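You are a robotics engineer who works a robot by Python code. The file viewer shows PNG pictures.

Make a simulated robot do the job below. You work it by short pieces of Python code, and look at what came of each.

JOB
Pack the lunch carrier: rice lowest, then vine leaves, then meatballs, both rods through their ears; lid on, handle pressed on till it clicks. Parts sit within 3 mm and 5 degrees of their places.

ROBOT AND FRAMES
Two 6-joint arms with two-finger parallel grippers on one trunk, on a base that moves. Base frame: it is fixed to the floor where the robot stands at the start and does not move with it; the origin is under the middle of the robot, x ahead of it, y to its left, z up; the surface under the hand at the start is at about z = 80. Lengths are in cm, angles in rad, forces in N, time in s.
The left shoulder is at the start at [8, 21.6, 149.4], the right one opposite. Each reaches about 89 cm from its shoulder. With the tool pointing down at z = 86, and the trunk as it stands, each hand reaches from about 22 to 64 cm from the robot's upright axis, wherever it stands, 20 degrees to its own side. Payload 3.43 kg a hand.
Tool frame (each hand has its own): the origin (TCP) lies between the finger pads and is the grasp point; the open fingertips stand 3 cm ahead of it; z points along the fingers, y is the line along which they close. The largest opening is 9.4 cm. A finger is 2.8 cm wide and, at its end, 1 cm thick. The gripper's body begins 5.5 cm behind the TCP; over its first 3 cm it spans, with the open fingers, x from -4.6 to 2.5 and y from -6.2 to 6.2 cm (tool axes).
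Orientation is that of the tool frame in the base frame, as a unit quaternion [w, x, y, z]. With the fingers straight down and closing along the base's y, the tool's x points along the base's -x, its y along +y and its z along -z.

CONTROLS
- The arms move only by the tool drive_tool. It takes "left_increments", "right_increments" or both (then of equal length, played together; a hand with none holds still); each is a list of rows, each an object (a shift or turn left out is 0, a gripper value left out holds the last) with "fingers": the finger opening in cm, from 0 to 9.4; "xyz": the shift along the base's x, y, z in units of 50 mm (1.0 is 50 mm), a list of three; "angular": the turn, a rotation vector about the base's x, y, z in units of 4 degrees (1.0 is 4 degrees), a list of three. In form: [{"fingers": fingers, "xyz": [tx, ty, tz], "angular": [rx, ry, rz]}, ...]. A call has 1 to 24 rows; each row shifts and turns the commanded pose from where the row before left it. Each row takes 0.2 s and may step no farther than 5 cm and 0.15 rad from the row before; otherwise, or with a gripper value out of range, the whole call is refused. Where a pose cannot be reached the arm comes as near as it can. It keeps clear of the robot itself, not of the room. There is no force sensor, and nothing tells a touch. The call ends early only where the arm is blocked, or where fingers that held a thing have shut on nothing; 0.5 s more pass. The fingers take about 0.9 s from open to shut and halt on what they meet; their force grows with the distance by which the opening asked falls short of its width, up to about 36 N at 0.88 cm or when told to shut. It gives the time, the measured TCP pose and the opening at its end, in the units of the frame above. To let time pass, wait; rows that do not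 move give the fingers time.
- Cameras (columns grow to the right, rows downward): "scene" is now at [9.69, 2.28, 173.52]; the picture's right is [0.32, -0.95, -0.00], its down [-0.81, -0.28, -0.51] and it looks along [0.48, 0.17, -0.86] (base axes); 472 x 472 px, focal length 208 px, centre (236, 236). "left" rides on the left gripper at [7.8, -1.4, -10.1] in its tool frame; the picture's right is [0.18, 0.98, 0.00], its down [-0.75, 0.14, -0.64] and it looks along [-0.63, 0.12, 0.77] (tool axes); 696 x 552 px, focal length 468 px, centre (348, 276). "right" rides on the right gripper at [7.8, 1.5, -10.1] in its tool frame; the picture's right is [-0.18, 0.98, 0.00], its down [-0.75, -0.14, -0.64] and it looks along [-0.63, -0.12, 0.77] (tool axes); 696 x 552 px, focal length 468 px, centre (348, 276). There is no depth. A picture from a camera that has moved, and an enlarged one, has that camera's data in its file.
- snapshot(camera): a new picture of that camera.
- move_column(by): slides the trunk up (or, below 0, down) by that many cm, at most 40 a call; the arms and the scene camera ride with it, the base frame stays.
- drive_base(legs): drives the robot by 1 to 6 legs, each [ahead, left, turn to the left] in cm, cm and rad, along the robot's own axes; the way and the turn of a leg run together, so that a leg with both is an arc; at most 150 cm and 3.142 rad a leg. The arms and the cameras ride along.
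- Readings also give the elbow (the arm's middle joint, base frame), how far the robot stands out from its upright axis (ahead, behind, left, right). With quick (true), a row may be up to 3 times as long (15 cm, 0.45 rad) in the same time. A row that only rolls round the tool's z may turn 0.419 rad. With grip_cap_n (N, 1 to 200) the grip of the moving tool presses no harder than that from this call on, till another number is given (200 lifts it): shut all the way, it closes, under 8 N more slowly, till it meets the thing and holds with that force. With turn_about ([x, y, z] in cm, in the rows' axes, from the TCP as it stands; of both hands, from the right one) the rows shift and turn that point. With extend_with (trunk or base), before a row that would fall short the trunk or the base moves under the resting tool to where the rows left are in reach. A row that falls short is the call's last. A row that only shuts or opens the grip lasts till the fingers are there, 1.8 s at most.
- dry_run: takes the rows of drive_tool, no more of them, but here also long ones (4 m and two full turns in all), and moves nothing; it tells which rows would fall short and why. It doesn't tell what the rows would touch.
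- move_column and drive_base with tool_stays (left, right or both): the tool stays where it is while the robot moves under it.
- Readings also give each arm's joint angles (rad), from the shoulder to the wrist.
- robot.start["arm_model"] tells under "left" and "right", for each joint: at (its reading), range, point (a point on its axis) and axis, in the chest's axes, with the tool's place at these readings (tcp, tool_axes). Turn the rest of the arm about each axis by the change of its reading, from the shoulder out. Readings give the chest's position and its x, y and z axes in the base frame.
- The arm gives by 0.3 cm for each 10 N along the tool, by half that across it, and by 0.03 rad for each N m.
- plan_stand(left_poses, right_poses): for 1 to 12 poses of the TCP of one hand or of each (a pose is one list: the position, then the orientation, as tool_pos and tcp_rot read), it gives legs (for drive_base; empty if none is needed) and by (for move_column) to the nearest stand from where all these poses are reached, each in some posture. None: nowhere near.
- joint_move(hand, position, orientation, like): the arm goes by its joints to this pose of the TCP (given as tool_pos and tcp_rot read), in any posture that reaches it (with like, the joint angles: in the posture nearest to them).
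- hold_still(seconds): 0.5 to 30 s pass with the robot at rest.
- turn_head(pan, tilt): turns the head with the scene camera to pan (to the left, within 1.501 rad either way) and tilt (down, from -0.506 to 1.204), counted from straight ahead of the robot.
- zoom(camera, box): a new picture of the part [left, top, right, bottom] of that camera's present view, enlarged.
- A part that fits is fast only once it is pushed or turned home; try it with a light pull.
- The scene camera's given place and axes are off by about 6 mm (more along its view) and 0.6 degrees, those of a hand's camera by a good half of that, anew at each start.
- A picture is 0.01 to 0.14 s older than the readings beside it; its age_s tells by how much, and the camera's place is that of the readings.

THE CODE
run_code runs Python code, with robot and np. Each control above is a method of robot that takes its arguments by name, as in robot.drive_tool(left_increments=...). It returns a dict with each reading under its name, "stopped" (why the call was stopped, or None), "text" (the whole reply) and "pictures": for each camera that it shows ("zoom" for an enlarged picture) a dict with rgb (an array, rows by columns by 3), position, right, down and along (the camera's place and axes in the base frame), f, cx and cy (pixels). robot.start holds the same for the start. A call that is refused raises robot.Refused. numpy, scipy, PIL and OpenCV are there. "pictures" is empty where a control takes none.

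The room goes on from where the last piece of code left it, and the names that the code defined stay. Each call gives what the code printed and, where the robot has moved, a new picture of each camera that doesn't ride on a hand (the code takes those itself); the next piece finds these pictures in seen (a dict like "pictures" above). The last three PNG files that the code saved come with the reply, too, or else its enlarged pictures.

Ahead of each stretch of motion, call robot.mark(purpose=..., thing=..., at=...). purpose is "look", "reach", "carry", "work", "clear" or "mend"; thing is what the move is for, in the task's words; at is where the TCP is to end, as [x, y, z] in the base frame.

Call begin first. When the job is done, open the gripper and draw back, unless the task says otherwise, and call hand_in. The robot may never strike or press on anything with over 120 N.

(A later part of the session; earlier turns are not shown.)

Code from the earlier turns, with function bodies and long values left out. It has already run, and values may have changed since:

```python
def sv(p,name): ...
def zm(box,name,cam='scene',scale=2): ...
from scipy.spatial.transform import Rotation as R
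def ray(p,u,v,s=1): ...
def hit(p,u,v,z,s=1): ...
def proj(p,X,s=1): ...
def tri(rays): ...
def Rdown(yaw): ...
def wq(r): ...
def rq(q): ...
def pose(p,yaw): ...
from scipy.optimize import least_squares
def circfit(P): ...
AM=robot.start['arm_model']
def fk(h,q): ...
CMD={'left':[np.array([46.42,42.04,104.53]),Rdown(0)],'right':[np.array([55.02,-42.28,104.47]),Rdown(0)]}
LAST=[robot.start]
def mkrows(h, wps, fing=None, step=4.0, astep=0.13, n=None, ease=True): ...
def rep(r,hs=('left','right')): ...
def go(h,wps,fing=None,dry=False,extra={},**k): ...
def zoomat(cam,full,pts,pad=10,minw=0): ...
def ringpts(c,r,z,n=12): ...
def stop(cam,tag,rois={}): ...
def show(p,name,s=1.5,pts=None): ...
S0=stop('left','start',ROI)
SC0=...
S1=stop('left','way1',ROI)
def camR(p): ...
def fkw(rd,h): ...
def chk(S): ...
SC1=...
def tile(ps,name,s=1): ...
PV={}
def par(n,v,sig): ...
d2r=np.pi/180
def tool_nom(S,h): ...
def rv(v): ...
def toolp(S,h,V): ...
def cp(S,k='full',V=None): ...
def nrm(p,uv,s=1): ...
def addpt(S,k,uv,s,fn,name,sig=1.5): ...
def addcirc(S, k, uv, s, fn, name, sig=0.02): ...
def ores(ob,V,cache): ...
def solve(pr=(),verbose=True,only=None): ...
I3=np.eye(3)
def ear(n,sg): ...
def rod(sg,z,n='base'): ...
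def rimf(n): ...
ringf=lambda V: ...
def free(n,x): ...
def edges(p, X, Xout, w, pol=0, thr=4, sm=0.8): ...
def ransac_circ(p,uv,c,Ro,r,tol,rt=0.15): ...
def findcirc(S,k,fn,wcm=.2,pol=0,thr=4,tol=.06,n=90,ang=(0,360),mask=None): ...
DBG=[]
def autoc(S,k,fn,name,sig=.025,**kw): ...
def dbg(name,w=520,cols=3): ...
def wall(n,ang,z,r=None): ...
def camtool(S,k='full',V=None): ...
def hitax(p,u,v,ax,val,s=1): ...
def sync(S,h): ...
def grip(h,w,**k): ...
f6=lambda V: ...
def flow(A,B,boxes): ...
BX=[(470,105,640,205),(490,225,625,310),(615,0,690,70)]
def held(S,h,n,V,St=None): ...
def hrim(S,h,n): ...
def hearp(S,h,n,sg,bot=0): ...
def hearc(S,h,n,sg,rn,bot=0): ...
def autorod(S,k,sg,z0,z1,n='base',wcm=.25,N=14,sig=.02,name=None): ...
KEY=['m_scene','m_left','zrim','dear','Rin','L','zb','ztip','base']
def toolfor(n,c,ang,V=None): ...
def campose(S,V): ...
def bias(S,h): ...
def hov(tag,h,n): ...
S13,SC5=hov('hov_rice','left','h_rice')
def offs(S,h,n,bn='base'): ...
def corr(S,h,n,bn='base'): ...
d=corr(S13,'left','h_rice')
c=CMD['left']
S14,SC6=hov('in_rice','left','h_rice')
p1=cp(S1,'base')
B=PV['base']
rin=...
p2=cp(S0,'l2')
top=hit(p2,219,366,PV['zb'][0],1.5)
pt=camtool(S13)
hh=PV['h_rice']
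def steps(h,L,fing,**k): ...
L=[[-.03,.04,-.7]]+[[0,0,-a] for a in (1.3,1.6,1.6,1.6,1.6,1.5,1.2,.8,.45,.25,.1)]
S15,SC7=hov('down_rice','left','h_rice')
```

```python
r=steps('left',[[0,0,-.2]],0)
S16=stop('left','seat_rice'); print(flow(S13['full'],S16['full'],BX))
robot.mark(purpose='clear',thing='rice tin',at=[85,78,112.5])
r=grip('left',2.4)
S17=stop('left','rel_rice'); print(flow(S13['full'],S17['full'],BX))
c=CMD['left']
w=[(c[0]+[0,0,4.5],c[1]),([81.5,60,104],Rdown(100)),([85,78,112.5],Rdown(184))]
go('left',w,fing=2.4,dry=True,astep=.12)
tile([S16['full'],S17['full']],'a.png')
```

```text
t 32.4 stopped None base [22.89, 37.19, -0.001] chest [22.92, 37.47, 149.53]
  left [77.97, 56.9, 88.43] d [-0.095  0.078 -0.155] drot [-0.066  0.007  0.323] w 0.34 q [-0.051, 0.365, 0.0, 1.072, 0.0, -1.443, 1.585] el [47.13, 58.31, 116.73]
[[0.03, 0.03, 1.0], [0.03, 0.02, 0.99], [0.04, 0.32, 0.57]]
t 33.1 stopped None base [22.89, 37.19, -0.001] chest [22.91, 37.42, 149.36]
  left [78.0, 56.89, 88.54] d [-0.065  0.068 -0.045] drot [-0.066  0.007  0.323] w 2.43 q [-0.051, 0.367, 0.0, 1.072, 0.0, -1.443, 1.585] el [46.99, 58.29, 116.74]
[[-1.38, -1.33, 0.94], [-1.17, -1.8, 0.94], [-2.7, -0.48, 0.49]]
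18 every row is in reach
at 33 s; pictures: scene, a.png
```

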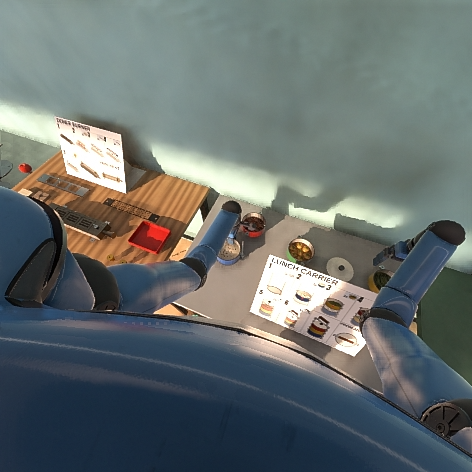

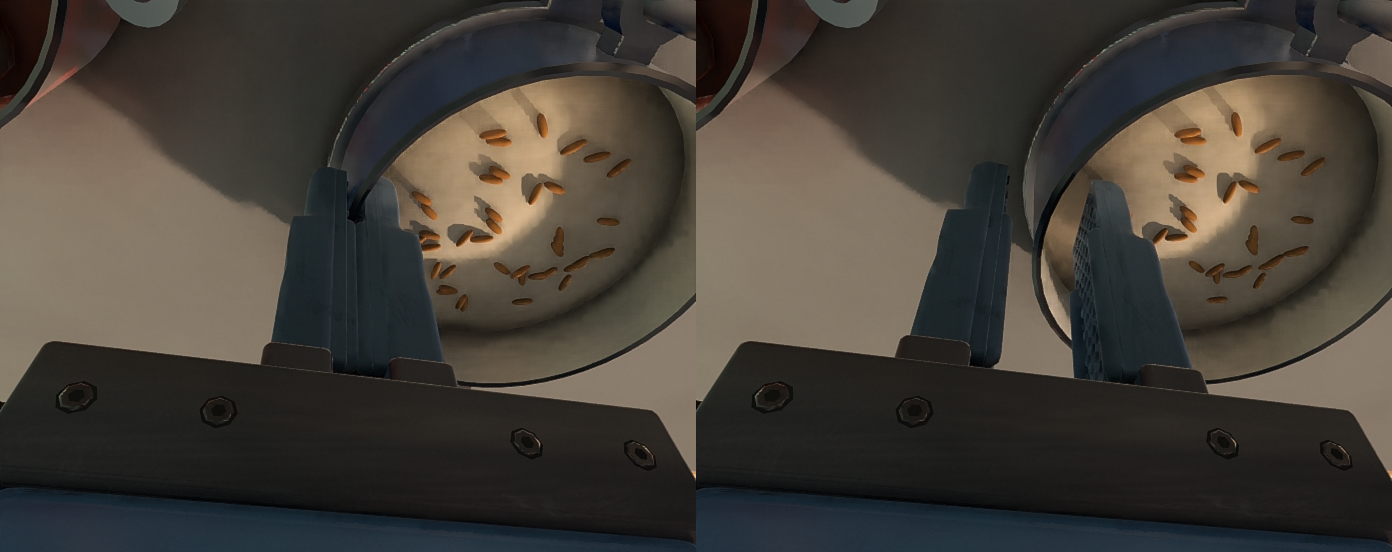

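```python
r=go('left',w,fing=2.4,astep=.12)
CAR=np.r_[ringpts(PV['base'],8.3,83),[rod(s,'ztip')(PV)+[0,0,2] for s in (1,-1)]]
S18=stop('left','park1',{'car':CAR,'R':[rod(-1,'ztip')(PV)],'L':[rod(1,'ztip')(PV)],'red':ringpts(PV['red'],8.5,86)})
SC8=stop('scene','park1',{'car':CAR,'yel':ringpts(PV['yel'],9,85)}); SC8['same']=SC1
R1=stop('right','r_start',{'yel':ringpts(PV['yel'],8.5,86)})
P4=[rod(s,z)(PV) for s in (1,-1) for z in ('zb','ztip')]
show(S18['full'],'a.png',pts=proj(cp(S18),P4)); show(SC8['car'],'b.png',2,pts=proj(cp(SC8,'car'),P4)); show(R1['full'],'c.png',pts=proj(cp(R1),np.r_[ringpts(PV['yel'],PV['Rin'][0],PV['zrim'][0],40),[ear('yel',1)(PV)]]))
```

```text
t 37.1 stopped None base [22.89, 37.2, -0.001] chest [22.92, 37.46, 149.36]
  left [84.84, 77.96, 112.34] d [-0.16 -0.04 -0.16] drot [-0.233  0.107  0.128] w 2.43 q [0.335, 0.717, 0.0, 1.239, 0.002, -1.957, 2.876] el [55.9, 67.71, 124.44]
at 37 s; pictures: scene, a.png, b.png, c.png
```

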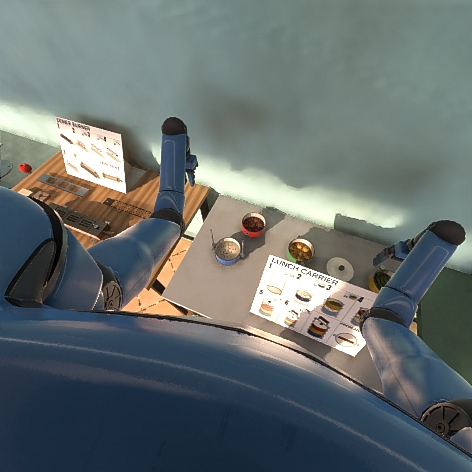

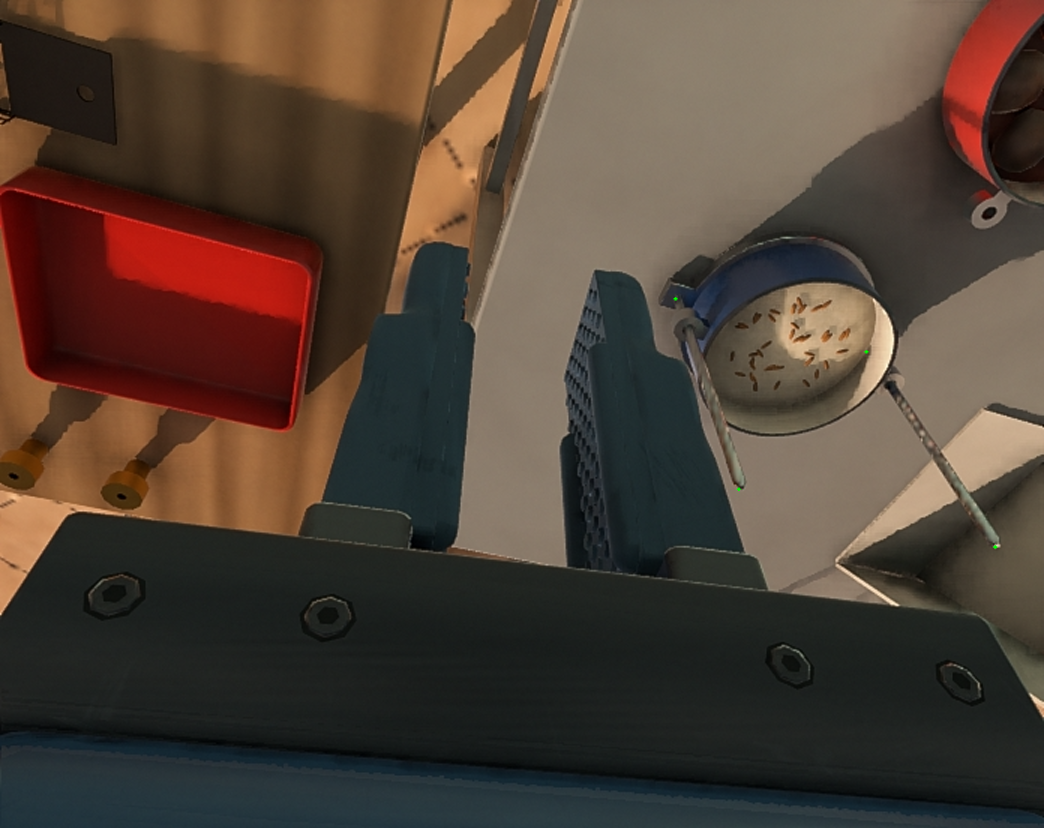

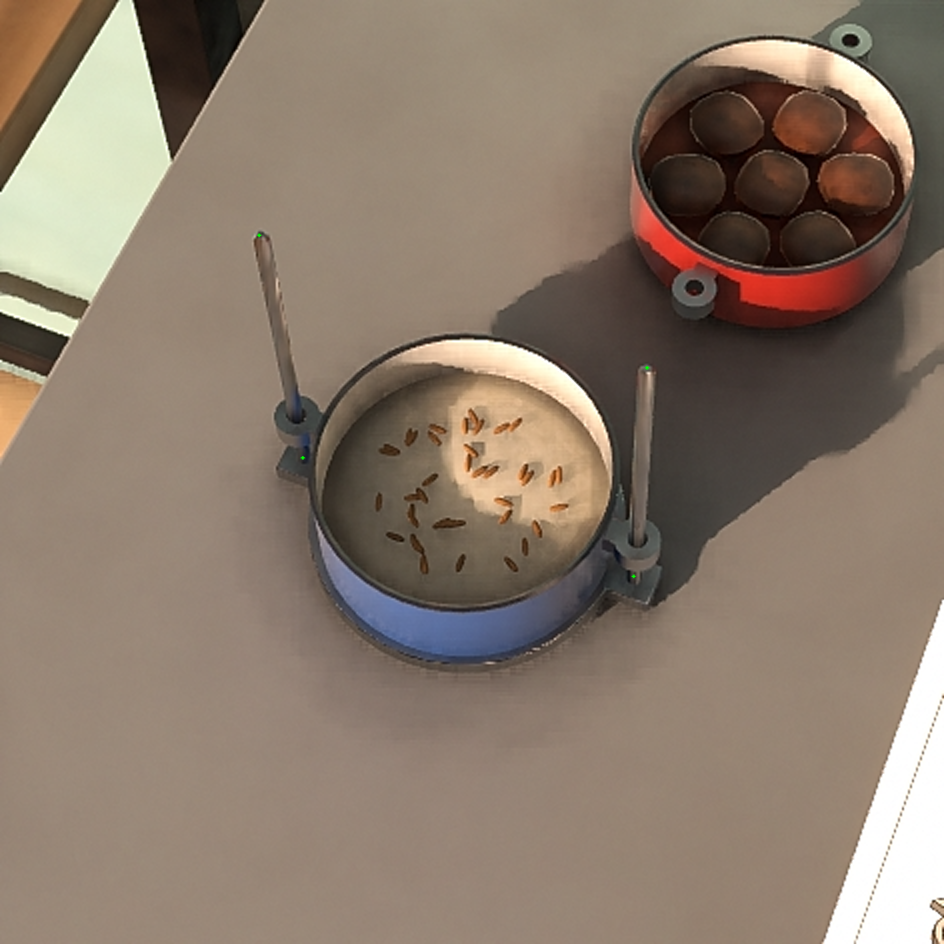

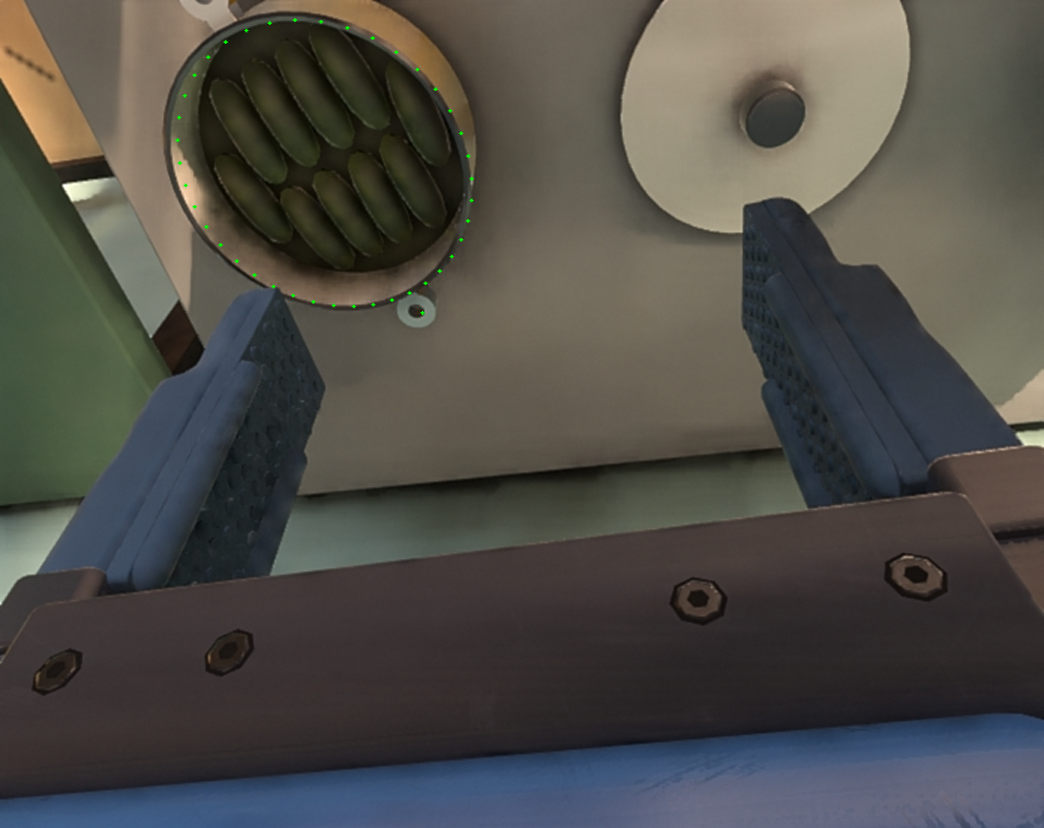

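```python
SC8['arm']=zm([360,200,472,312],'a.png')
pa=cp(SC8,'arm'); rd=LAST[0]; C=np.array(rd['chest axes']).T; c0=np.array(rd['chest position'])
pts=fk('right',rd['right_joint angles'])[2]@C.T+c0; W=pts[5]; ax=(pts[4]-W)/np.linalg.norm(pts[4]-W)
for q in [(568,256),(400,478),(218,725),(180,745),(88,915),(822,392),(650,645),(483,880)]:
    o,d=ray(pa,*q,2); n=np.cross(d,ax); n/=np.linalg.norm(n); X,_=tri([(o,d),(W,ax)]); print(q,'along',round((X-W)@ax,1),'dist',round((o-W)@n,2),n)
TL=PV['cTL']; TR=PV['cBR']+PV['cTL']-PV['cBL']; print(TL,TR,hit(cp(SC0,'z3'),337,143,TL[2],2))
p18=cp(S18); print('support',hit(p18,990,405,82.1,1.5),hit(p18,836,562,82.6,1.5),hit(cp(S1),88,173,82.1,1.5))
def ik(h,t,Rt,chest,q0=None):
    q0=np.array(q0 if q0 is not None else LAST[0][h+'_joint angles'],float); rg=np.array(AM[h]['range']); idx=[0,1,3,4,5,6]
    lo=rg[idx,0].copy(); lo[2]=.22
    def f(x):
        q=q0.copy(); q[idx]=x; p,Rr,_=fk(h,q); return np.r_[C@p+chest-t,30*R.from_matrix(C@Rr@Rt.as_matrix().T).as_rotvec()]
    s=least_squares(f,np.clip(q0[idx],lo+1e-4,rg[idx,1]-1e-4),bounds=(lo,rg[idx,1])); q=q0.copy(); q[idx]=s.x
    return q,np.linalg.norm(s.fun),fk(h,q)[2]@C.T+chest
def clear(pts):
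    W=pts[5]; ax=(pts[4]-W)/np.linalg.norm(pts[4]-W); A=W+np.linspace(0,33,67)[:,None]*ax; E=TL+np.linspace(0,1,85)[:,None]*(TR-TL)
    D=np.linalg.norm(A[:,None]-E[None],axis=2); return round(D.min(),2),D.min(1).argmin()/2
def Rtilt(yaw,ty): return Rdown(yaw)*R.from_euler('y',ty,degrees=True)
for up in (0,1.5):
  for ty in (0,3,5):
    out=[]
    for z in (96,93,91,88.2):
        q,e,pts=ik('right',wall('yel',PV['yel'][2]+np.pi/2,z),Rtilt(15,ty),c0+[0,0,up]); out.append((round(e,2),round(q[3],2),clear(pts)[0]))
    print(up,ty,np.array(out).tolist())
```

```text
(568, 256) along 0.7 dist 3.62 [ 0.459  0.848 -0.265]
(400, 478) along 10.4 dist 3.69 [ 0.459  0.848 -0.264]
(218, 725) along 20.7 dist 3.66 [ 0.459  0.848 -0.265]
(180, 745) along 22.0 dist 4.14 [ 0.458  0.851 -0.258]
(88, 915) along 28.3 dist 3.43 [ 0.459  0.847 -0.268]
(822, 392) along 2.1 dist -3.46 [ 0.472  0.805 -0.36 ]
(650, 645) along 12.0 dist -3.63 [ 0.473  0.803 -0.362]
(483, 880) along 20.9 dist -3.65 [ 0.473  0.803 -0.362]
[ 64.907  38.294 108.769] [ 62.529  -3.626 108.739] [ 62.585  -3.461 108.769]
support [69.586 37.58  82.1  ] [50.533 39.277 82.6  ] [69.295 37.954 82.1  ]
0 0 [[0.0, 1.09, 7.34], [0.0, 0.97, 6.14], [0.0, 0.87, 5.44], [0.0, 0.7, 4.81]]
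0 3 [[0.0, 1.04, 7.66], [0.0, 0.91, 6.61], [0.0, 0.81, 6.05], [0.0, 0.61, 5.77]]
0 5 [[0.0, 1.01, 7.91], [0.0, 0.87, 6.97], [0.0, 0.76, 6.53], [0.0, 0.53, 6.59]]
1.5 0 [[0.0, 1.03, 8.22], [0.0, 0.9, 7.08], [0.0, 0.79, 6.49], [0.0, 0.56, 6.21]]
1.5 3 [[0.0, 0.98, 8.61], [0.0, 0.84, 7.65], [0.0, 0.71, 7.24], [0.0, 0.42, 7.65]]
1.5 5 [[0.0, 0.94, 8.91], [0.0, 0.79, 8.09], [0.0, 0.65, 7.83], [0.09, 0.22, 9.52]]
at 37 s; pictures: a.png
```

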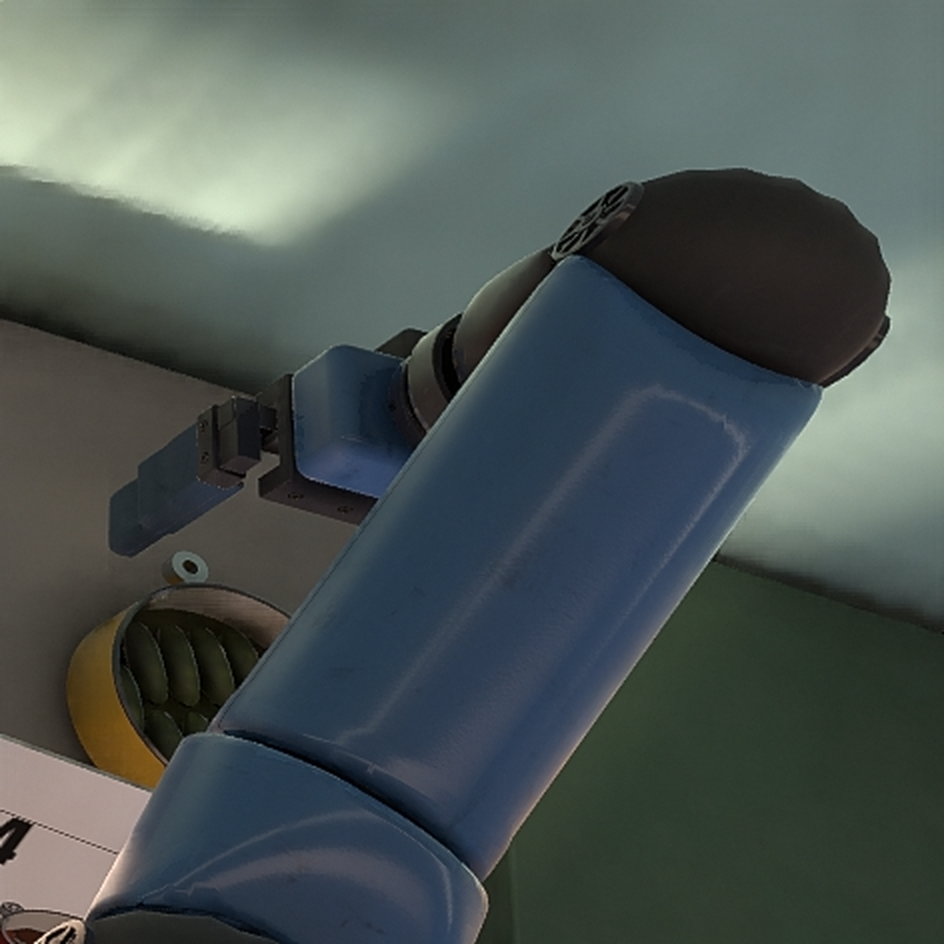

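```python
addpt(R1,'full',(416,311),1.5,ear('yel',1),'yel far',1)
addpt(SC8,'arm',(189,567),2,ear('yel',1),'yel far',1)
addpt(SC8,'car',(647,369),2,rod(-1,'ztip'),'tipR',1);addpt(SC8,'car',(261,236),2,rod(1,'ztip'),'tipL',1);addpt(SC8,'car',(850.5,40),2,ear('red',1),'red far',1);addpt(SC8,'car',(694,288),2,ear('red',-1),'red near',1)
f=free('knob',[82,6,84.5]); addpt(R1,'full',(776,118),1.5,f,'knob',1); addpt(SC1,'lid',(541,478),2,f,'knob',1.5)
par('zr1',87.4,1); rim1=lambda V:(np.array([V['rice3'][0],V['rice3'][1],V['zr1'][0]]),I3,V['Rin'][0],0); par('rice3',PV['base'][:2],1)
solve([],verbose=False)
autoc(R1,'yel',rimf('yel'),'rim',pol=-1,wcm=.3,ang=(-100,50),n=60); autoc(SC0,'z3',rimf('yel'),'rimyel',pol=-1,ang=(-80,50),n=40)
autoc(SC8,'car',rim1,'rim1',pol=-1); autoc(S18,'car',rim1,'rim1',pol=-1); autoc(S17,'full',rim1,'rim1',pol=-1,thr=2,tol=.03)
autorod(S18,'car',1,94,99);autorod(S18,'car',-1,89,99);autorod(SC8,'car',1,89,99);autorod(SC8,'car',-1,89,99)
solve(KEY+['m_right','yel','knob','rice3','zr1'],verbose=['r_start','park1']); DBG.clear()
yaw=PV['yel'][2]/d2r; g=wall('yel',PV['yel'][2]+np.pi/2,92,5.83)
robot.mark(purpose='reach',thing='vine leaves tin',at=[float(g[0]),float(g[1]),88.25])
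r=robot.move_column(by=1.5)
for h in CMD: CMD[h][0]=CMD[h][0]+[0,0,1.5]
sync(R1,'right'); CMD['right'][0]+=[0,0,1.5]
rep(r); print(r['trunk travel left (down, up)'])
RY=Rtilt(yaw,3); g=g+RY.apply([0,0,-2])*[1,1,0]
go('right',[(g+[0,0,4],RY),(g+[0,0,-3.8],RY)],fing=2.4,dry=True,step=3)
r=go('right',[(g+[0,.3,4],RY),(g,RY)],fing=2.4,step=3)
R2=stop('right','pre_yel',{'yel':ringpts(PV['yel'],8.5,86)})
show(R2['full'],'a.png',pts=proj(cp(R2),np.r_[ringpts(PV['yel'],PV['Rin'][0],PV['zrim'][0],40),[ear('yel',1)(PV),PV['knob']]]))
```

```text
it 2 chi2 304.4027532055559 prior 37.30450095230164
   left hold_rice2 earb n 3 rms 0.0436
park1 rod1 [ 0.16  0.14  0.14  0.13  0.13  0.15  0.13  0.13  0.13  0.13 -0.28 -0.28
 -0.29 -0.28] 61.0
park1 rod-1 [0.1  0.09 0.1  0.1  0.1  0.1  0.09 0.09 0.1  0.1  0.13 0.09 0.08 0.08] 58.5
park1 rod1 [-0.04 -0.03 -0.02 -0.02 -0.04 -0.04  0.02  0.02  0.02 -0.03  0.02 -0.04
 -0.04 -0.05] 56.5
park1 rod-1 [ 0.01 -0.   -0.02 -0.    0.01  0.01 -0.01  0.01  0.01  0.02  0.01  0.
  0.03  0.02] 60.5
it 2 chi2 352.53867940144517 prior 40.90609618511125
m_scene [ 0.507  0.056  0.26  -0.008  0.     0.   ] +- [0.146 0.204 0.254 0.002 0.002 0.002]
m_left [ 0.009 -0.159 -0.109 -0.002  0.001  0.001] +- [0.046 0.161 0.192 0.001 0.001 0.001]
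zrim [86.949] +- [0.248]
dear [0.654] +- [0.021]
Rin [5.759] +- [0.008]
L [7.192] +- [0.012]
zb [82.842] +- [0.25]
ztip [99.909] +- [0.248]
base [72.296 57.044  1.529] +- [0.04  0.04  0.002]
m_right [ 0.148  0.061 -0.059 -0.001  0.001  0.004] +- [0.18  0.206 0.261 0.005 0.005 0.004]
yel [ 79.742 -12.883   0.267] +- [0.125 0.118 0.005]
knob [81.181  5.476 85.31 ] +- [0.138 0.113 0.296]
rice3 [72.233 56.981] +- [0.042 0.04 ]
zr1 [87.236] +- [0.251]
   left hold_rice2 earb n 3 rms 0.0444
   right r_start yel far [0.3 0.4]
   scene park1 yel far [ 0.1 -0.2]
   scene park1 tipR [0.2 0.1]
   scene park1 tipL [-0.9 -0.2]
   scene park1 red far [0.8 0.4]
   scene park1 red near [0.5 0.7]
   right r_start knob [0.1 0.2]
   right r_start rim n 59 rms 0.0048
   scene park1 rim1 n 75 rms 0.0251
   left park1 rim1 n 76 rms 0.0201
   left park1 rod1 n 10 rms 0.0004
   left park1 rod-1 n 14 rms 0.0004
   scene park1 rod1 n 14 rms 0.0003
   scene park1 rod-1 n 14 rms 0.0001
t 38.0 stopped None base [22.89, 37.19, -0.001] chest [22.9, 37.41, 150.7]
  left [84.93, 77.88, 113.8] d [-0.07 -0.12 -0.2 ] drot [-0.119  0.111  0.128] w 2.43 q [0.333, 0.714, 0.0, 1.243, 0.002, -1.958, 2.876] el [55.52, 67.94, 125.87]
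  right [78.13, -4.48, 105.86] d [-0.083  0.11  -0.073] drot [0.005 0.037 0.063] w 9.41 q [0.415, 0.48, 0.0, 1.398, 0.0, -1.878, -0.415] el [49.22, 7.89, 120.38]
[-84.0, 0.0]
8 every row is in reach
t 39.7 stopped None base [22.89, 37.19, -0.001] chest [22.93, 37.41, 150.7]
  right [78.15, -7.24, 91.96] d [-0.157 -0.009 -0.04 ] drot [ 0.018  0.239 -0.212] w 2.4 q [0.445, 0.585, 0.0, 0.778, -0.035, -1.407, -0.696] el [52.01, 6.1, 122.53]
at 40 s; pictures: scene, a.png
```

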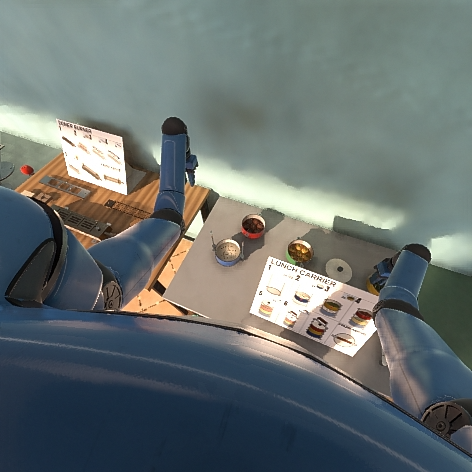

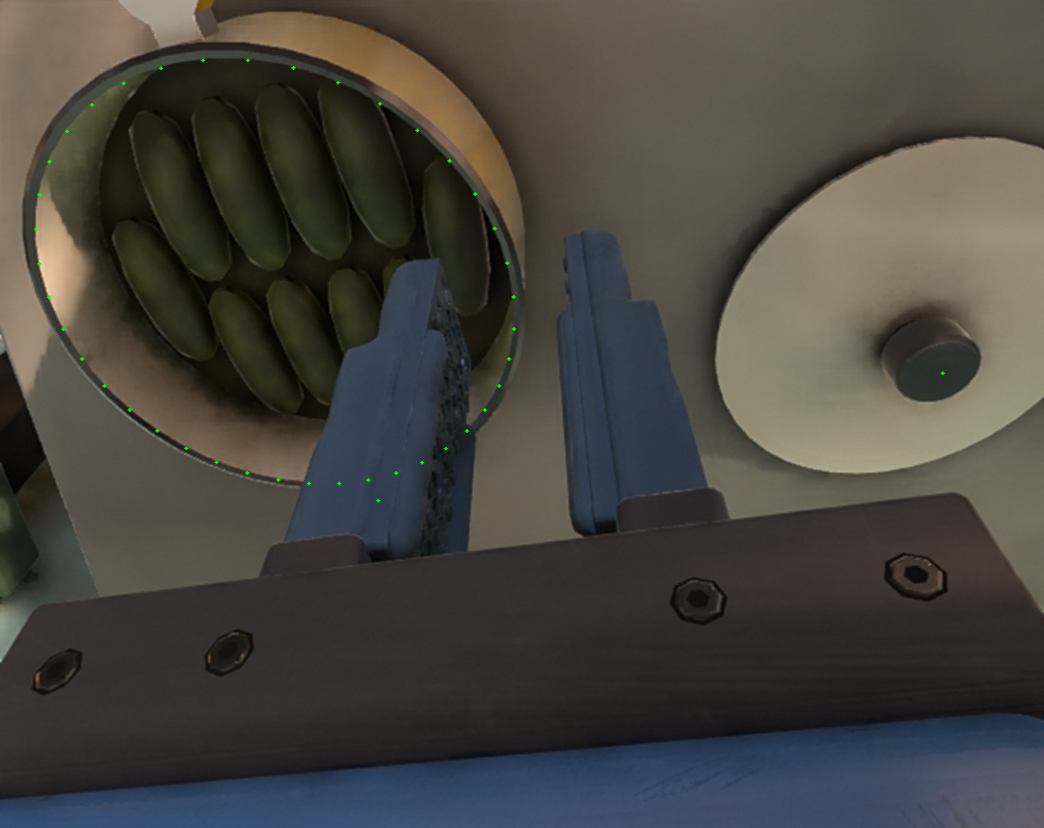

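```python
autoc(R2,'full',rimf('yel'),'rim',pol=-1,wcm=.2,ang=(-130,0),n=60,tol=.03,sig=.02)
addcirc(R2,'full',[(205,57),(250,57),(300,66),(345,83),(420,129),(478,194)],1.5,rimf('yel'),'rim2',.03)
addpt(R2,'full',(938,370),1.5,free('knob',0),'knob',1.5)
solve(['m_right','yel','knob','zrim'],verbose=['pre_yel']); DBG.clear()
b=bias(R2,'right'); print(b[0],b[1].as_rotvec()/d2r)
yaw=PV['yel'][2]/d2r; RY=Rtilt(yaw,3); g=wall('yel',PV['yel'][2]+np.pi/2,88.25,5.85)+RY.apply([0,0,-2])*[1,1,0]-b[0]
r=go('right',[(g,RY)],fing=2.4,n=3)
R3=stop('right','at_yel')
r=robot.drive_tool(right_increments=[{'fingers':0},{'fingers':0}]); rep(r,('right',))
R4=stop('right','grip_yel')
robot.mark(purpose='carry',thing='vine leaves tin',at=[66.4,57.3,93.0])
r=go('right',[(g+[0,0,1.5],RY)],fing=0,n=3)
R5=stop('right','lift_yel'); R5['ear']=zm([0,0,126,100],'c.png','right',1.5)
BY=[(60,110,230,220),(70,220,220,300),(5,0,90,70)]
print(flow(R4['full'],R5['full'],BY))
tile([R3['full'],R4['full']],'a.png'); show(R5['full'],'b.png')
```

```text
it 2 chi2 356.5544401684741 prior 41.97162327078378
m_right [ 0.074  0.112 -0.011  0.     0.003  0.004] +- [0.132 0.175 0.215 0.003 0.004 0.003]
yel [ 79.753 -12.902   0.266] +- [0.116 0.11  0.005]
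knob [81.255  5.44  85.163] +- [0.116 0.099 0.259]
zrim [86.936] +- [0.246]
   left hold_rice2 earb n 3 rms 0.0444
   right pre_yel rim n 60 rms 0.0058
   right pre_yel rim2 n 6 rms 0.0079
   right pre_yel knob [0.5 0.1]
[-0.124  0.075 -0.069] [ 0.069  0.22  -0.225]
t 40.8 stopped None base [22.89, 37.19, -0.001] chest [22.91, 37.43, 150.7]
  right [78.33, -7.24, 88.45] d [-0.108  0.066  0.131] drot [ 0.018  0.239 -0.203] w 2.4 q [0.445, 0.709, 0.0, 0.424, -0.038, -1.175, -0.686] el [54.64, 4.83, 125.7]
t 42.0 stopped None base [22.89, 37.2, -0.001] chest [22.92, 37.43, 150.7]
  right [78.33, -7.23, 88.41] d [-0.108  0.076  0.091] drot [0.155 0.142 0.135] w 0.33 q [0.443, 0.71, 0.0, 0.417, -0.038, -1.173, -0.693] el [55.18, 4.74, 125.53]
t 43.1 stopped None base [22.89, 37.2, -0.001] chest [22.93, 37.39, 150.73]
  right [78.36, -7.17, 89.82] d [-0.078  0.136  0.001] drot [0.256 0.274 0.26 ] w 0.33 q [0.447, 0.649, 0.0, 0.592, -0.033, -1.286, -0.703] el [53.25, 5.07, 123.88]
[[-0.12, -0.55, 0.97], [0.0, -0.57, 0.95], [0.3, 0.28, 0.96]]
at 43 s; pictures: scene, c.png, a.png, b.png
```

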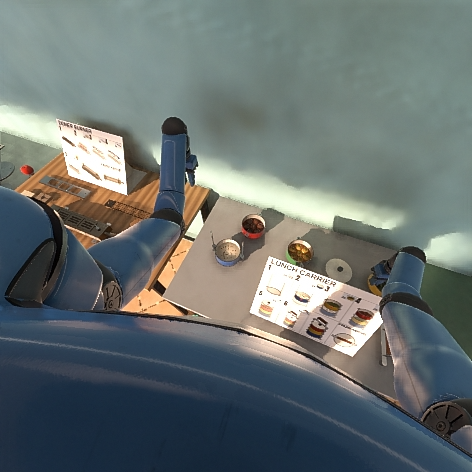

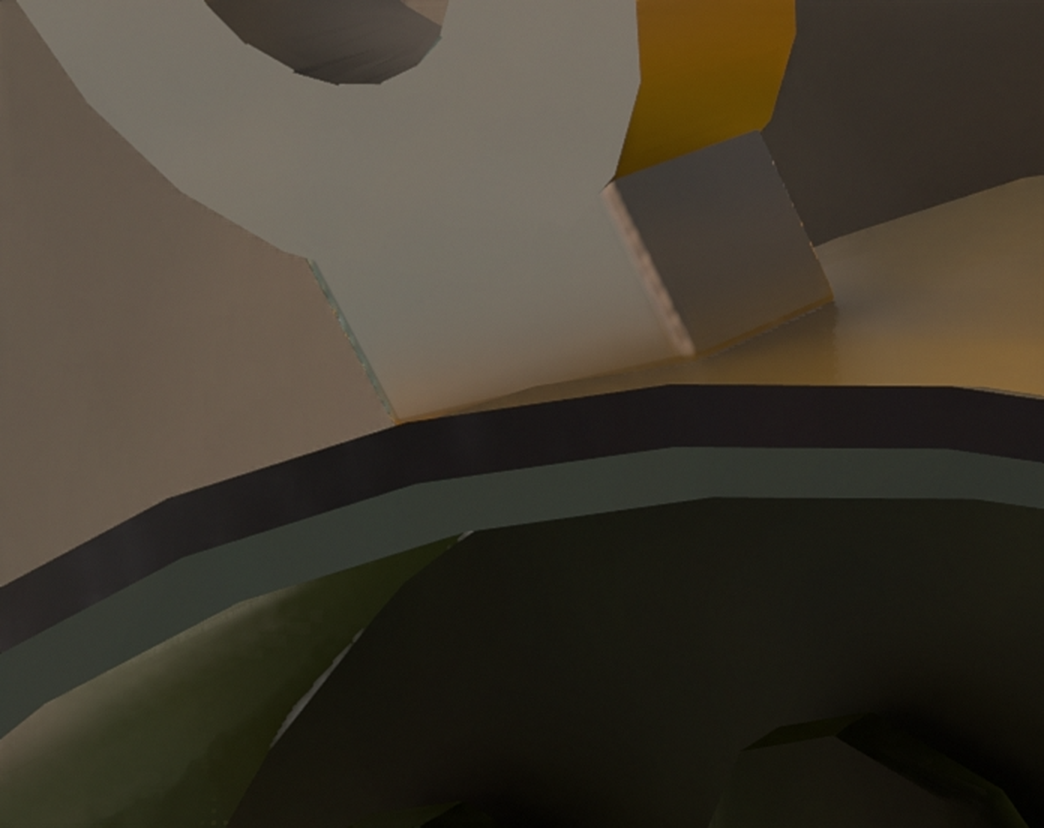

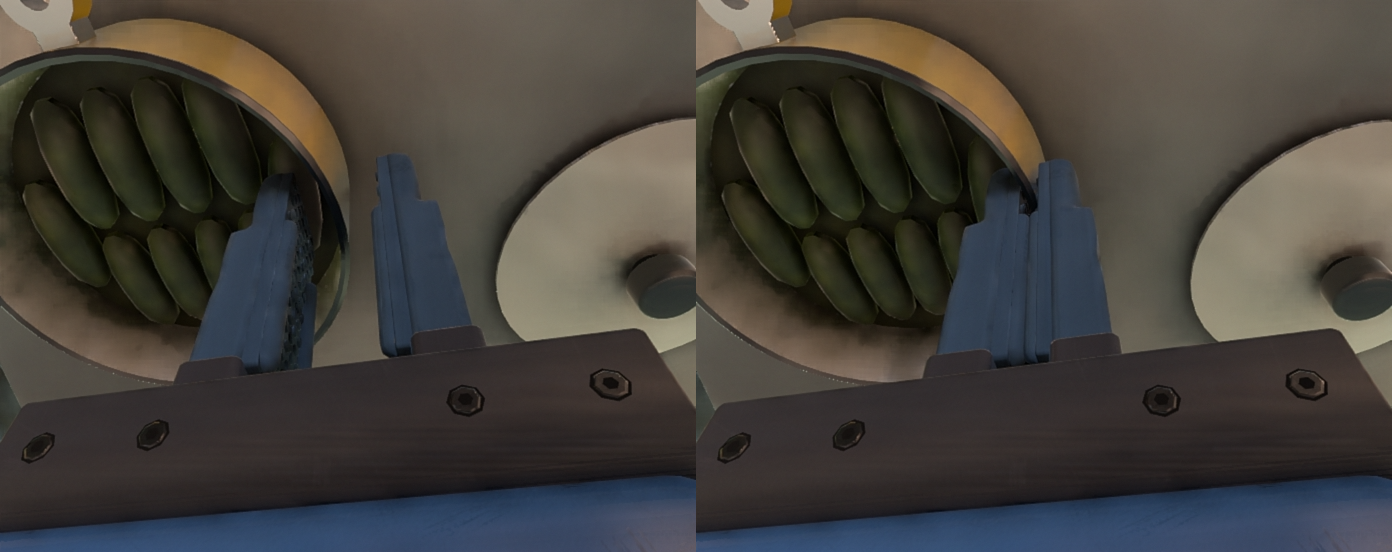

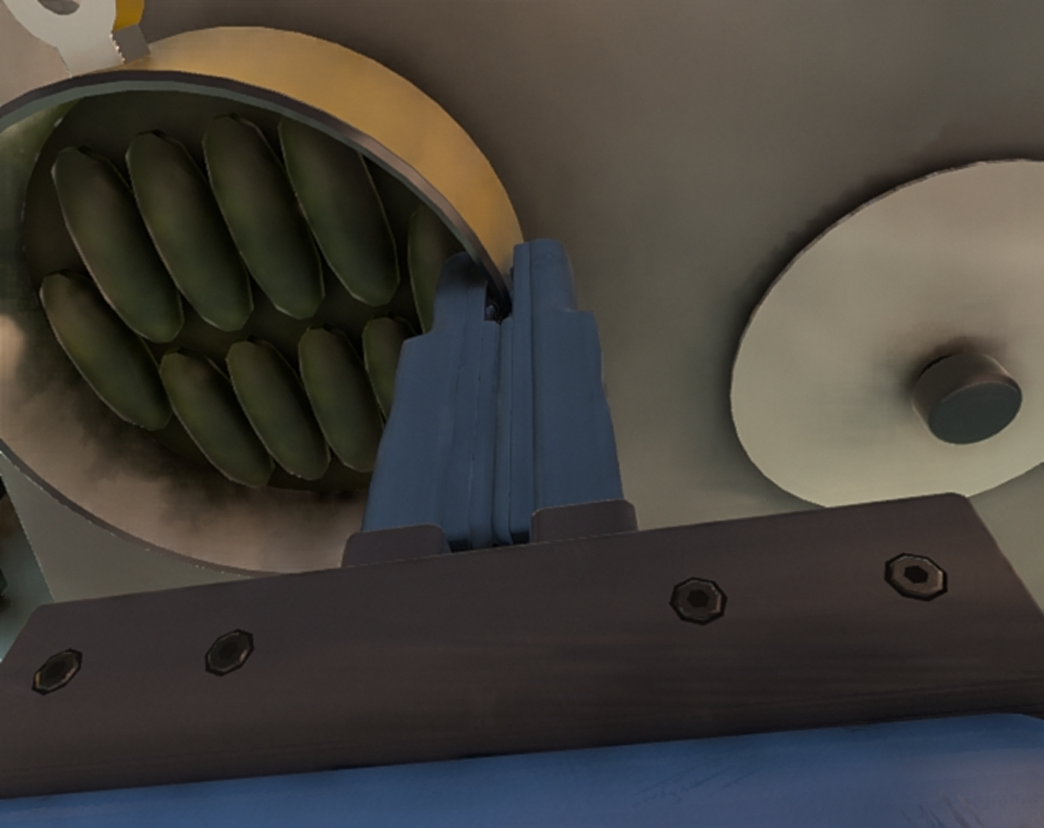

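```python
par('h_yel',[0,-5.85,1.4,0,-3*d2r,0],[1,1,1,.05,.05,.05])
addcirc(R5,'ear',[(207,3),(244,42),(294,71),(338,84),(382,83),(419,65),(440,38),(446,3)],1.5,hearc(R5,'right','h_yel',1,'rh'),'hole',.01)
addcirc(R5,'ear',[(20,4),(88,103),(180,191),(285,252),(617,176),(639,82),(636,3)],1.5,hearc(R5,'right','h_yel',1,'re'),'earo',.015)
addcirc(R5,'ear',[(140,653),(350,566),(590,514),(840,498),(1010,503)],1.5,hrim(R5,'right','h_yel'),'rimz',.012)
addcirc(R5,'full',[(330,133),(400,182),(460,245),(40,477),(100,519),(160,547),(230,566),(290,572)],1.5,hrim(R5,'right','h_yel'),'rim',.03)
addpt(R5,'full',(974,413),1.5,free('knob',0),'knob',1.5); addpt(R3,'full',(672,298),1,free('knob',0),'knob',2)
solve(['h_yel'],verbose=False,only=['h_yel'])
autoc(R5,'full',hrim(R5,'right','h_yel'),'rim',pol=-1,wcm=.1,thr=2,tol=.03,sig=.012,n=140,ang=(-80,180))
autoc(R3,'full',rimf('yel'),'rim',pol=-1,wcm=.12,thr=2,tol=.03,sig=.02,n=120,ang=(-240,10))
solve(['h_yel','m_right','knob'],verbose=['lift_yel','at_yel']); dbg('a.png',600)
def mkrows(h,wps,fing=None,step=4.0,astep=0.13,n=None,ease=True,ramp=(.5,)):
    from scipy.interpolate import PchipInterpolator
    from scipy.spatial.transform import Slerp
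    P=np.array([CMD[h][0]]+[np.array(w[0],float) for w in wps]); Rs=[CMD[h][1]]+[w[1] for w in wps]
    c=[max(np.linalg.norm(P[i+1]-P[i])/step,(Rs[i+1]*Rs[i].inv()).magnitude()/astep,1e-3) for i in range(len(wps))]
    s=np.r_[0,np.cumsum(c)]; fp=PchipInterpolator(s,P); fr=Slerp(s,R.concatenate(Rs)); k=len(ramp)
    N=n or int(np.ceil(s[-1]+(2*(k-sum(ramp)) if ease and s[-1]>1 else 0)))
    w=np.ones(N)
    if ease and N>2*k: w[:k]=ramp; w[-k:]=ramp[::-1]
    u=np.clip(np.r_[0,np.cumsum(w)]/w.sum()*s[-1],0,s[-1])
    pp=fp(u); rr=fr(u); rows=[]
    for i in range(N):
        row={'xyz':[float(a) for a in (pp[i+1]-pp[i])/5],'angular':[float(a) for a in np.degrees((rr[i+1]*rr[i].inv()).as_rotvec())/4]}
        if fing is not None: row['fingers']=float(fing)
        rows.append(row)
    return rows,pp,rr
def pathchk(h,w,**k):
    rows,pp,rr=mkrows(h,w,0,**k); q=None; ch=np.array(LAST[0]['chest position']); out=[]
    for i in range(len(pp)):
        q,e,pts=ik(h,pp[i],rr[i],ch,q); out.append(float(clear(pts)[0]) if e<.05 else -round(e,2))
    print(len(rows),out)
B=PV['base']; tg,Rg=toolfor('h_yel',[B[0],B[1],PV['ztip'][0]+2.0],B[2]+np.pi); print(tg,(Rg*Rdown(0).inv()).as_rotvec()/d2r)
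Rz=lambda a:R.from_euler('z',a,degrees=True)
w=[([80.3,-6,95],Rz(-70)*Rg),([82,20,100],Rz(-38)*Rg),([79,47,102.6],Rz(-7)*Rg),(tg+[9.4,-.3,-.2],Rg)]
pathchk('right',w,n=24,ramp=(.25,.55,.85)); go('right',w,fing=0,dry=True,n=24,ramp=(.25,.55,.85))
```

```text
it 2 chi2 360.80652528084124 prior 0.10629669518332344
h_yel [ 0.051 -5.813  1.29  -0.009 -0.043  0.007] +- [0.005 0.029 0.032 0.004 0.004 0.003]
   left hold_rice2 earb n 3 rms 0.0444
   right lift_yel knob [ 3.7 -2.1]
   right at_yel knob [ 1.5 -1.7]
it 2 chi2 384.74992228091463 prior 46.719707970133975
h_yel [-0.013 -5.729  1.352 -0.006 -0.044  0.001] +- [0.118 0.115 0.236 0.004 0.004 0.005]
m_right [0.174 0.113 0.081 0.002 0.    0.002] +- [0.123 0.165 0.206 0.003 0.003 0.003]
knob [81.307  5.42  85.079] +- [0.111 0.097 0.247]
   left hold_rice2 earb n 3 rms 0.0515
   right lift_yel hole n 8 rms 0.0044
   right lift_yel earo n 7 rms 0.0093
   right lift_yel rimz n 5 rms 0.0074
   right lift_yel knob [ 0.5 -0.3]
   right at_yel knob [ 0.9 -1. ]
   right lift_yel rim n 46 rms 0.0065
   right at_yel rim n 44 rms 0.0075
[ 66.572  57.336 103.207] [-2.164  1.75  87.629]
24 [7.34, 7.59, 8.26, 8.98, 9.12, 9.06, 8.95, 8.85, 8.82, 8.87, 9.01, 9.23, 9.51, 9.82, 10.18, 10.6, 11.08, 11.63, 12.26, 13.0, 13.86, 15.08, 16.5, 17.67, 18.29]
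24 every row is in reach
at 43 s; pictures: scene, a.png
```

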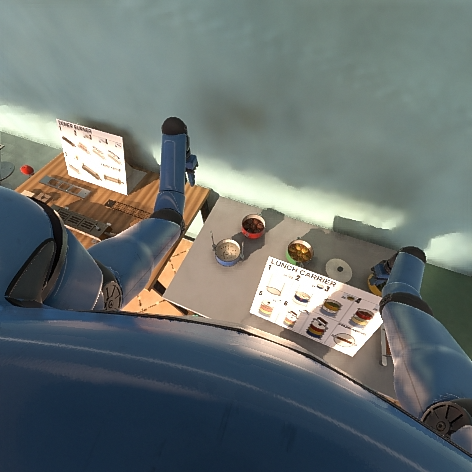

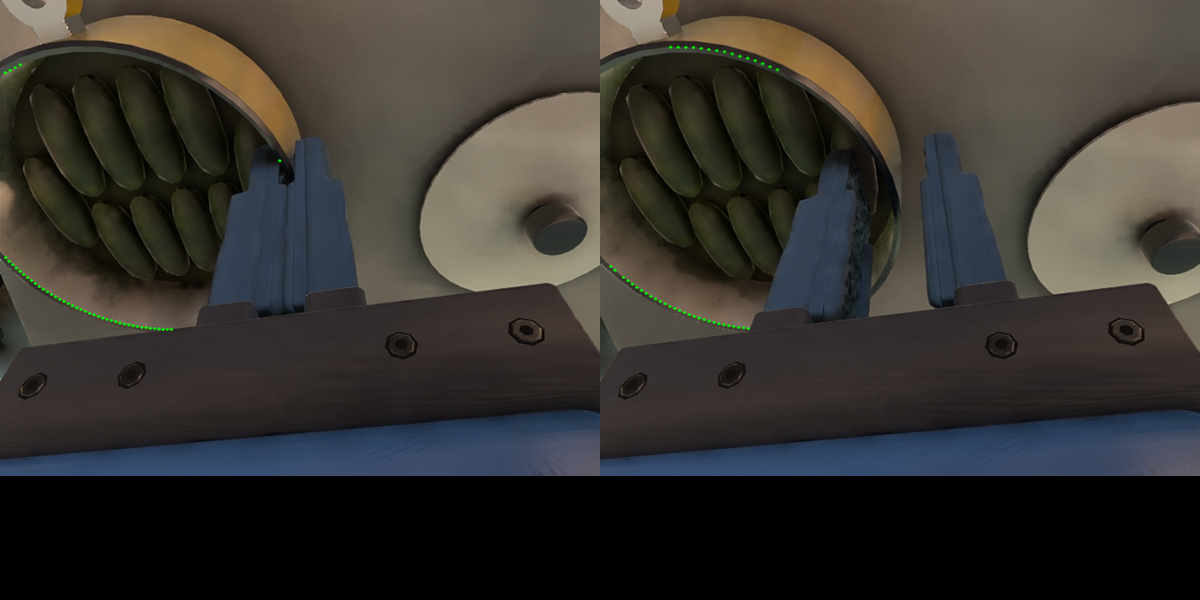

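```python
r=go('right',w,fing=0,n=24,ramp=(.25,.55,.85))
R6=stop('right','way_yel',{'rod':[rod(1,'zb')(PV),rod(1,'ztip')(PV)],'tip':[rod(1,'ztip')(PV)],'base':ringpts(B,7,87)})
print(flow(R5['full'],R6['full'],BY))
EY=[hearp(R6,'right','h_yel',s)(PV) for s in (1,-1)]
P4=[rod(s,z)(PV) for s in (1,-1) for z in ('zb','ztip')]
SD1=stop('scene','way_yel',{'a':EY+P4})
S19=stop('left','park2',{'R':[rod(-1,'ztip')(PV)],'L':[rod(1,'ztip')(PV)],'car':CAR,'eA':[EY[0]],'eB':[EY[1]]})
show(R6['full'],'a.png',pts=proj(cp(R6),P4)); show(S19['full'],'b.png',pts=proj(cp(S19),P4+EY)); show(SD1['a'],'c.png',2,pts=proj(cp(SD1,'a'),P4+EY))
```

```text
t 48.2 stopped None base [22.89, 37.19, -0.001] chest [22.96, 37.46, 150.87]
  right [75.81, 57.02, 103.01] d [-0.162 -0.016  0.003] drot [-0.251 -0.057 -0.157] w 0.33 q [-0.752, 0.881, 0.0, 0.581, -0.037, -1.492, -0.768] el [52.96, 36.6, 130.58]
[[0.12, -0.24, 0.9], [0.11, -0.24, 0.87], [0.34, 0.37, 0.56]]
at 48 s; pictures: scene, a.png, b.png, c.png
```

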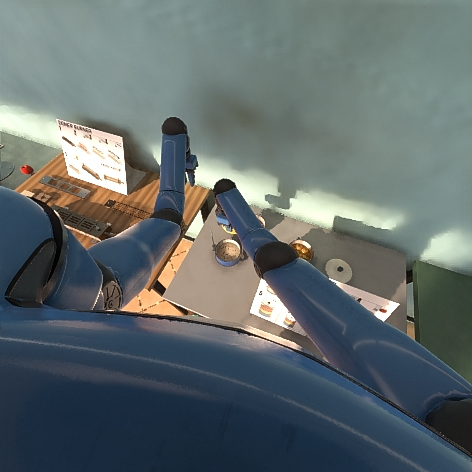

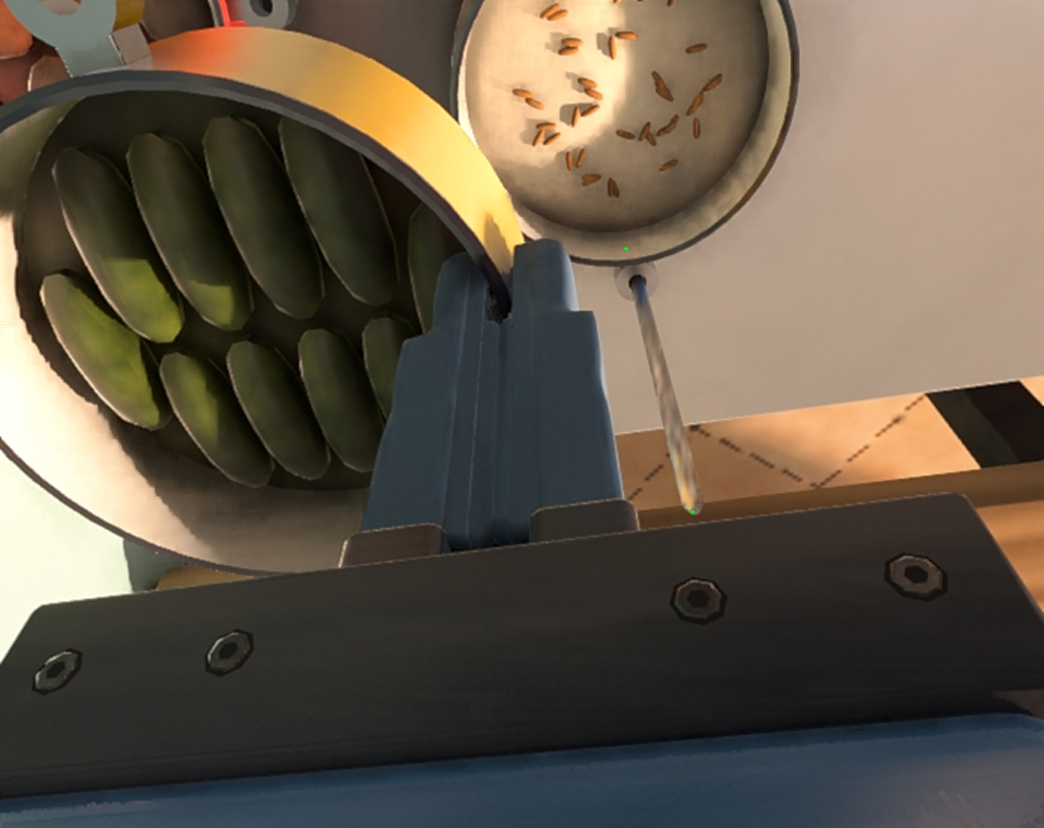

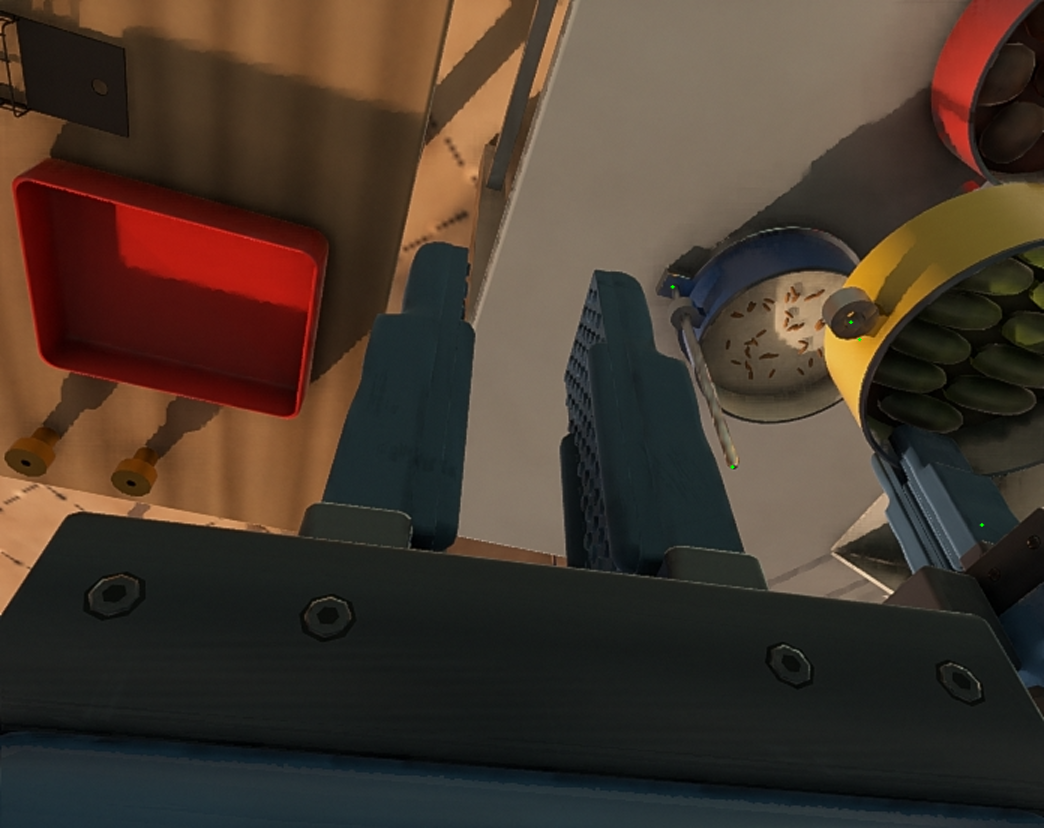

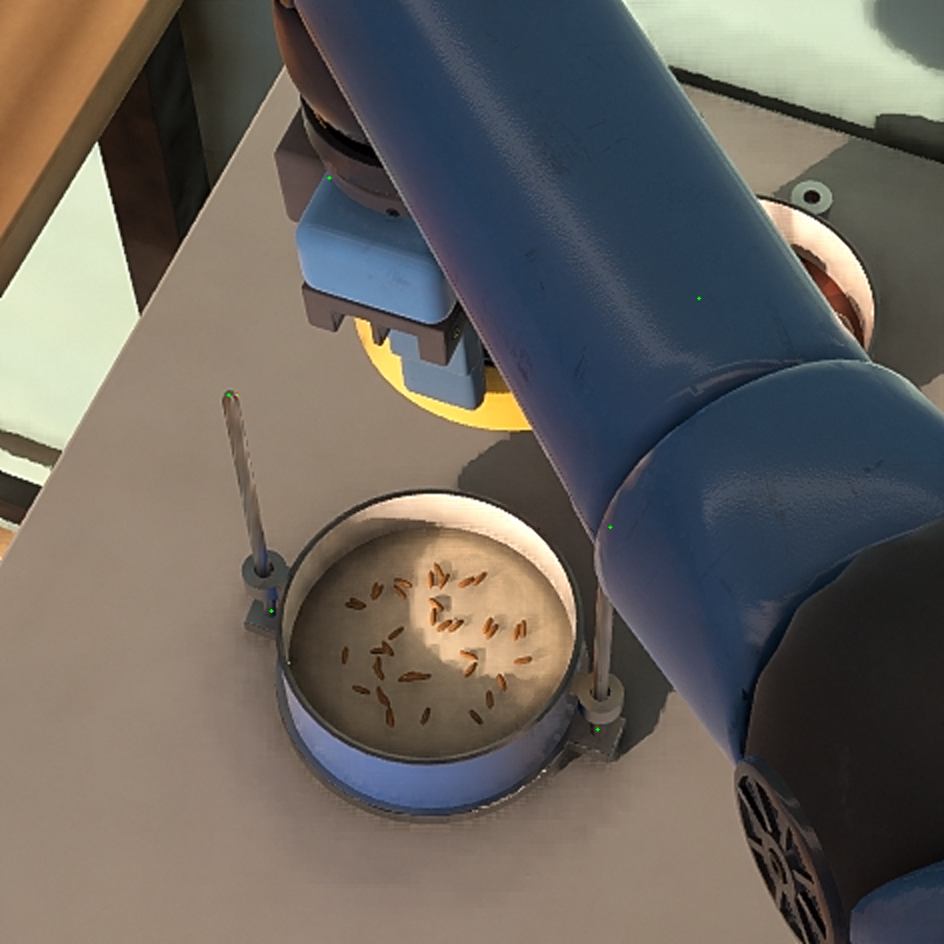

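```python
tile([R6['tip'],S19['L'],S19['eB'],R6['base']],'a.png')
print(proj(cp(R6,'tip'),rod(1,'ztip')(PV)),proj(cp(S19,'L'),rod(1,'ztip')(PV))+[696,0],proj(cp(S19,'eB'),EY[1])+[0,552])
```

```text
[315.982 253.842] [1045.946  272.339] [344.151 827.096]
at 48 s; pictures: a.png
```

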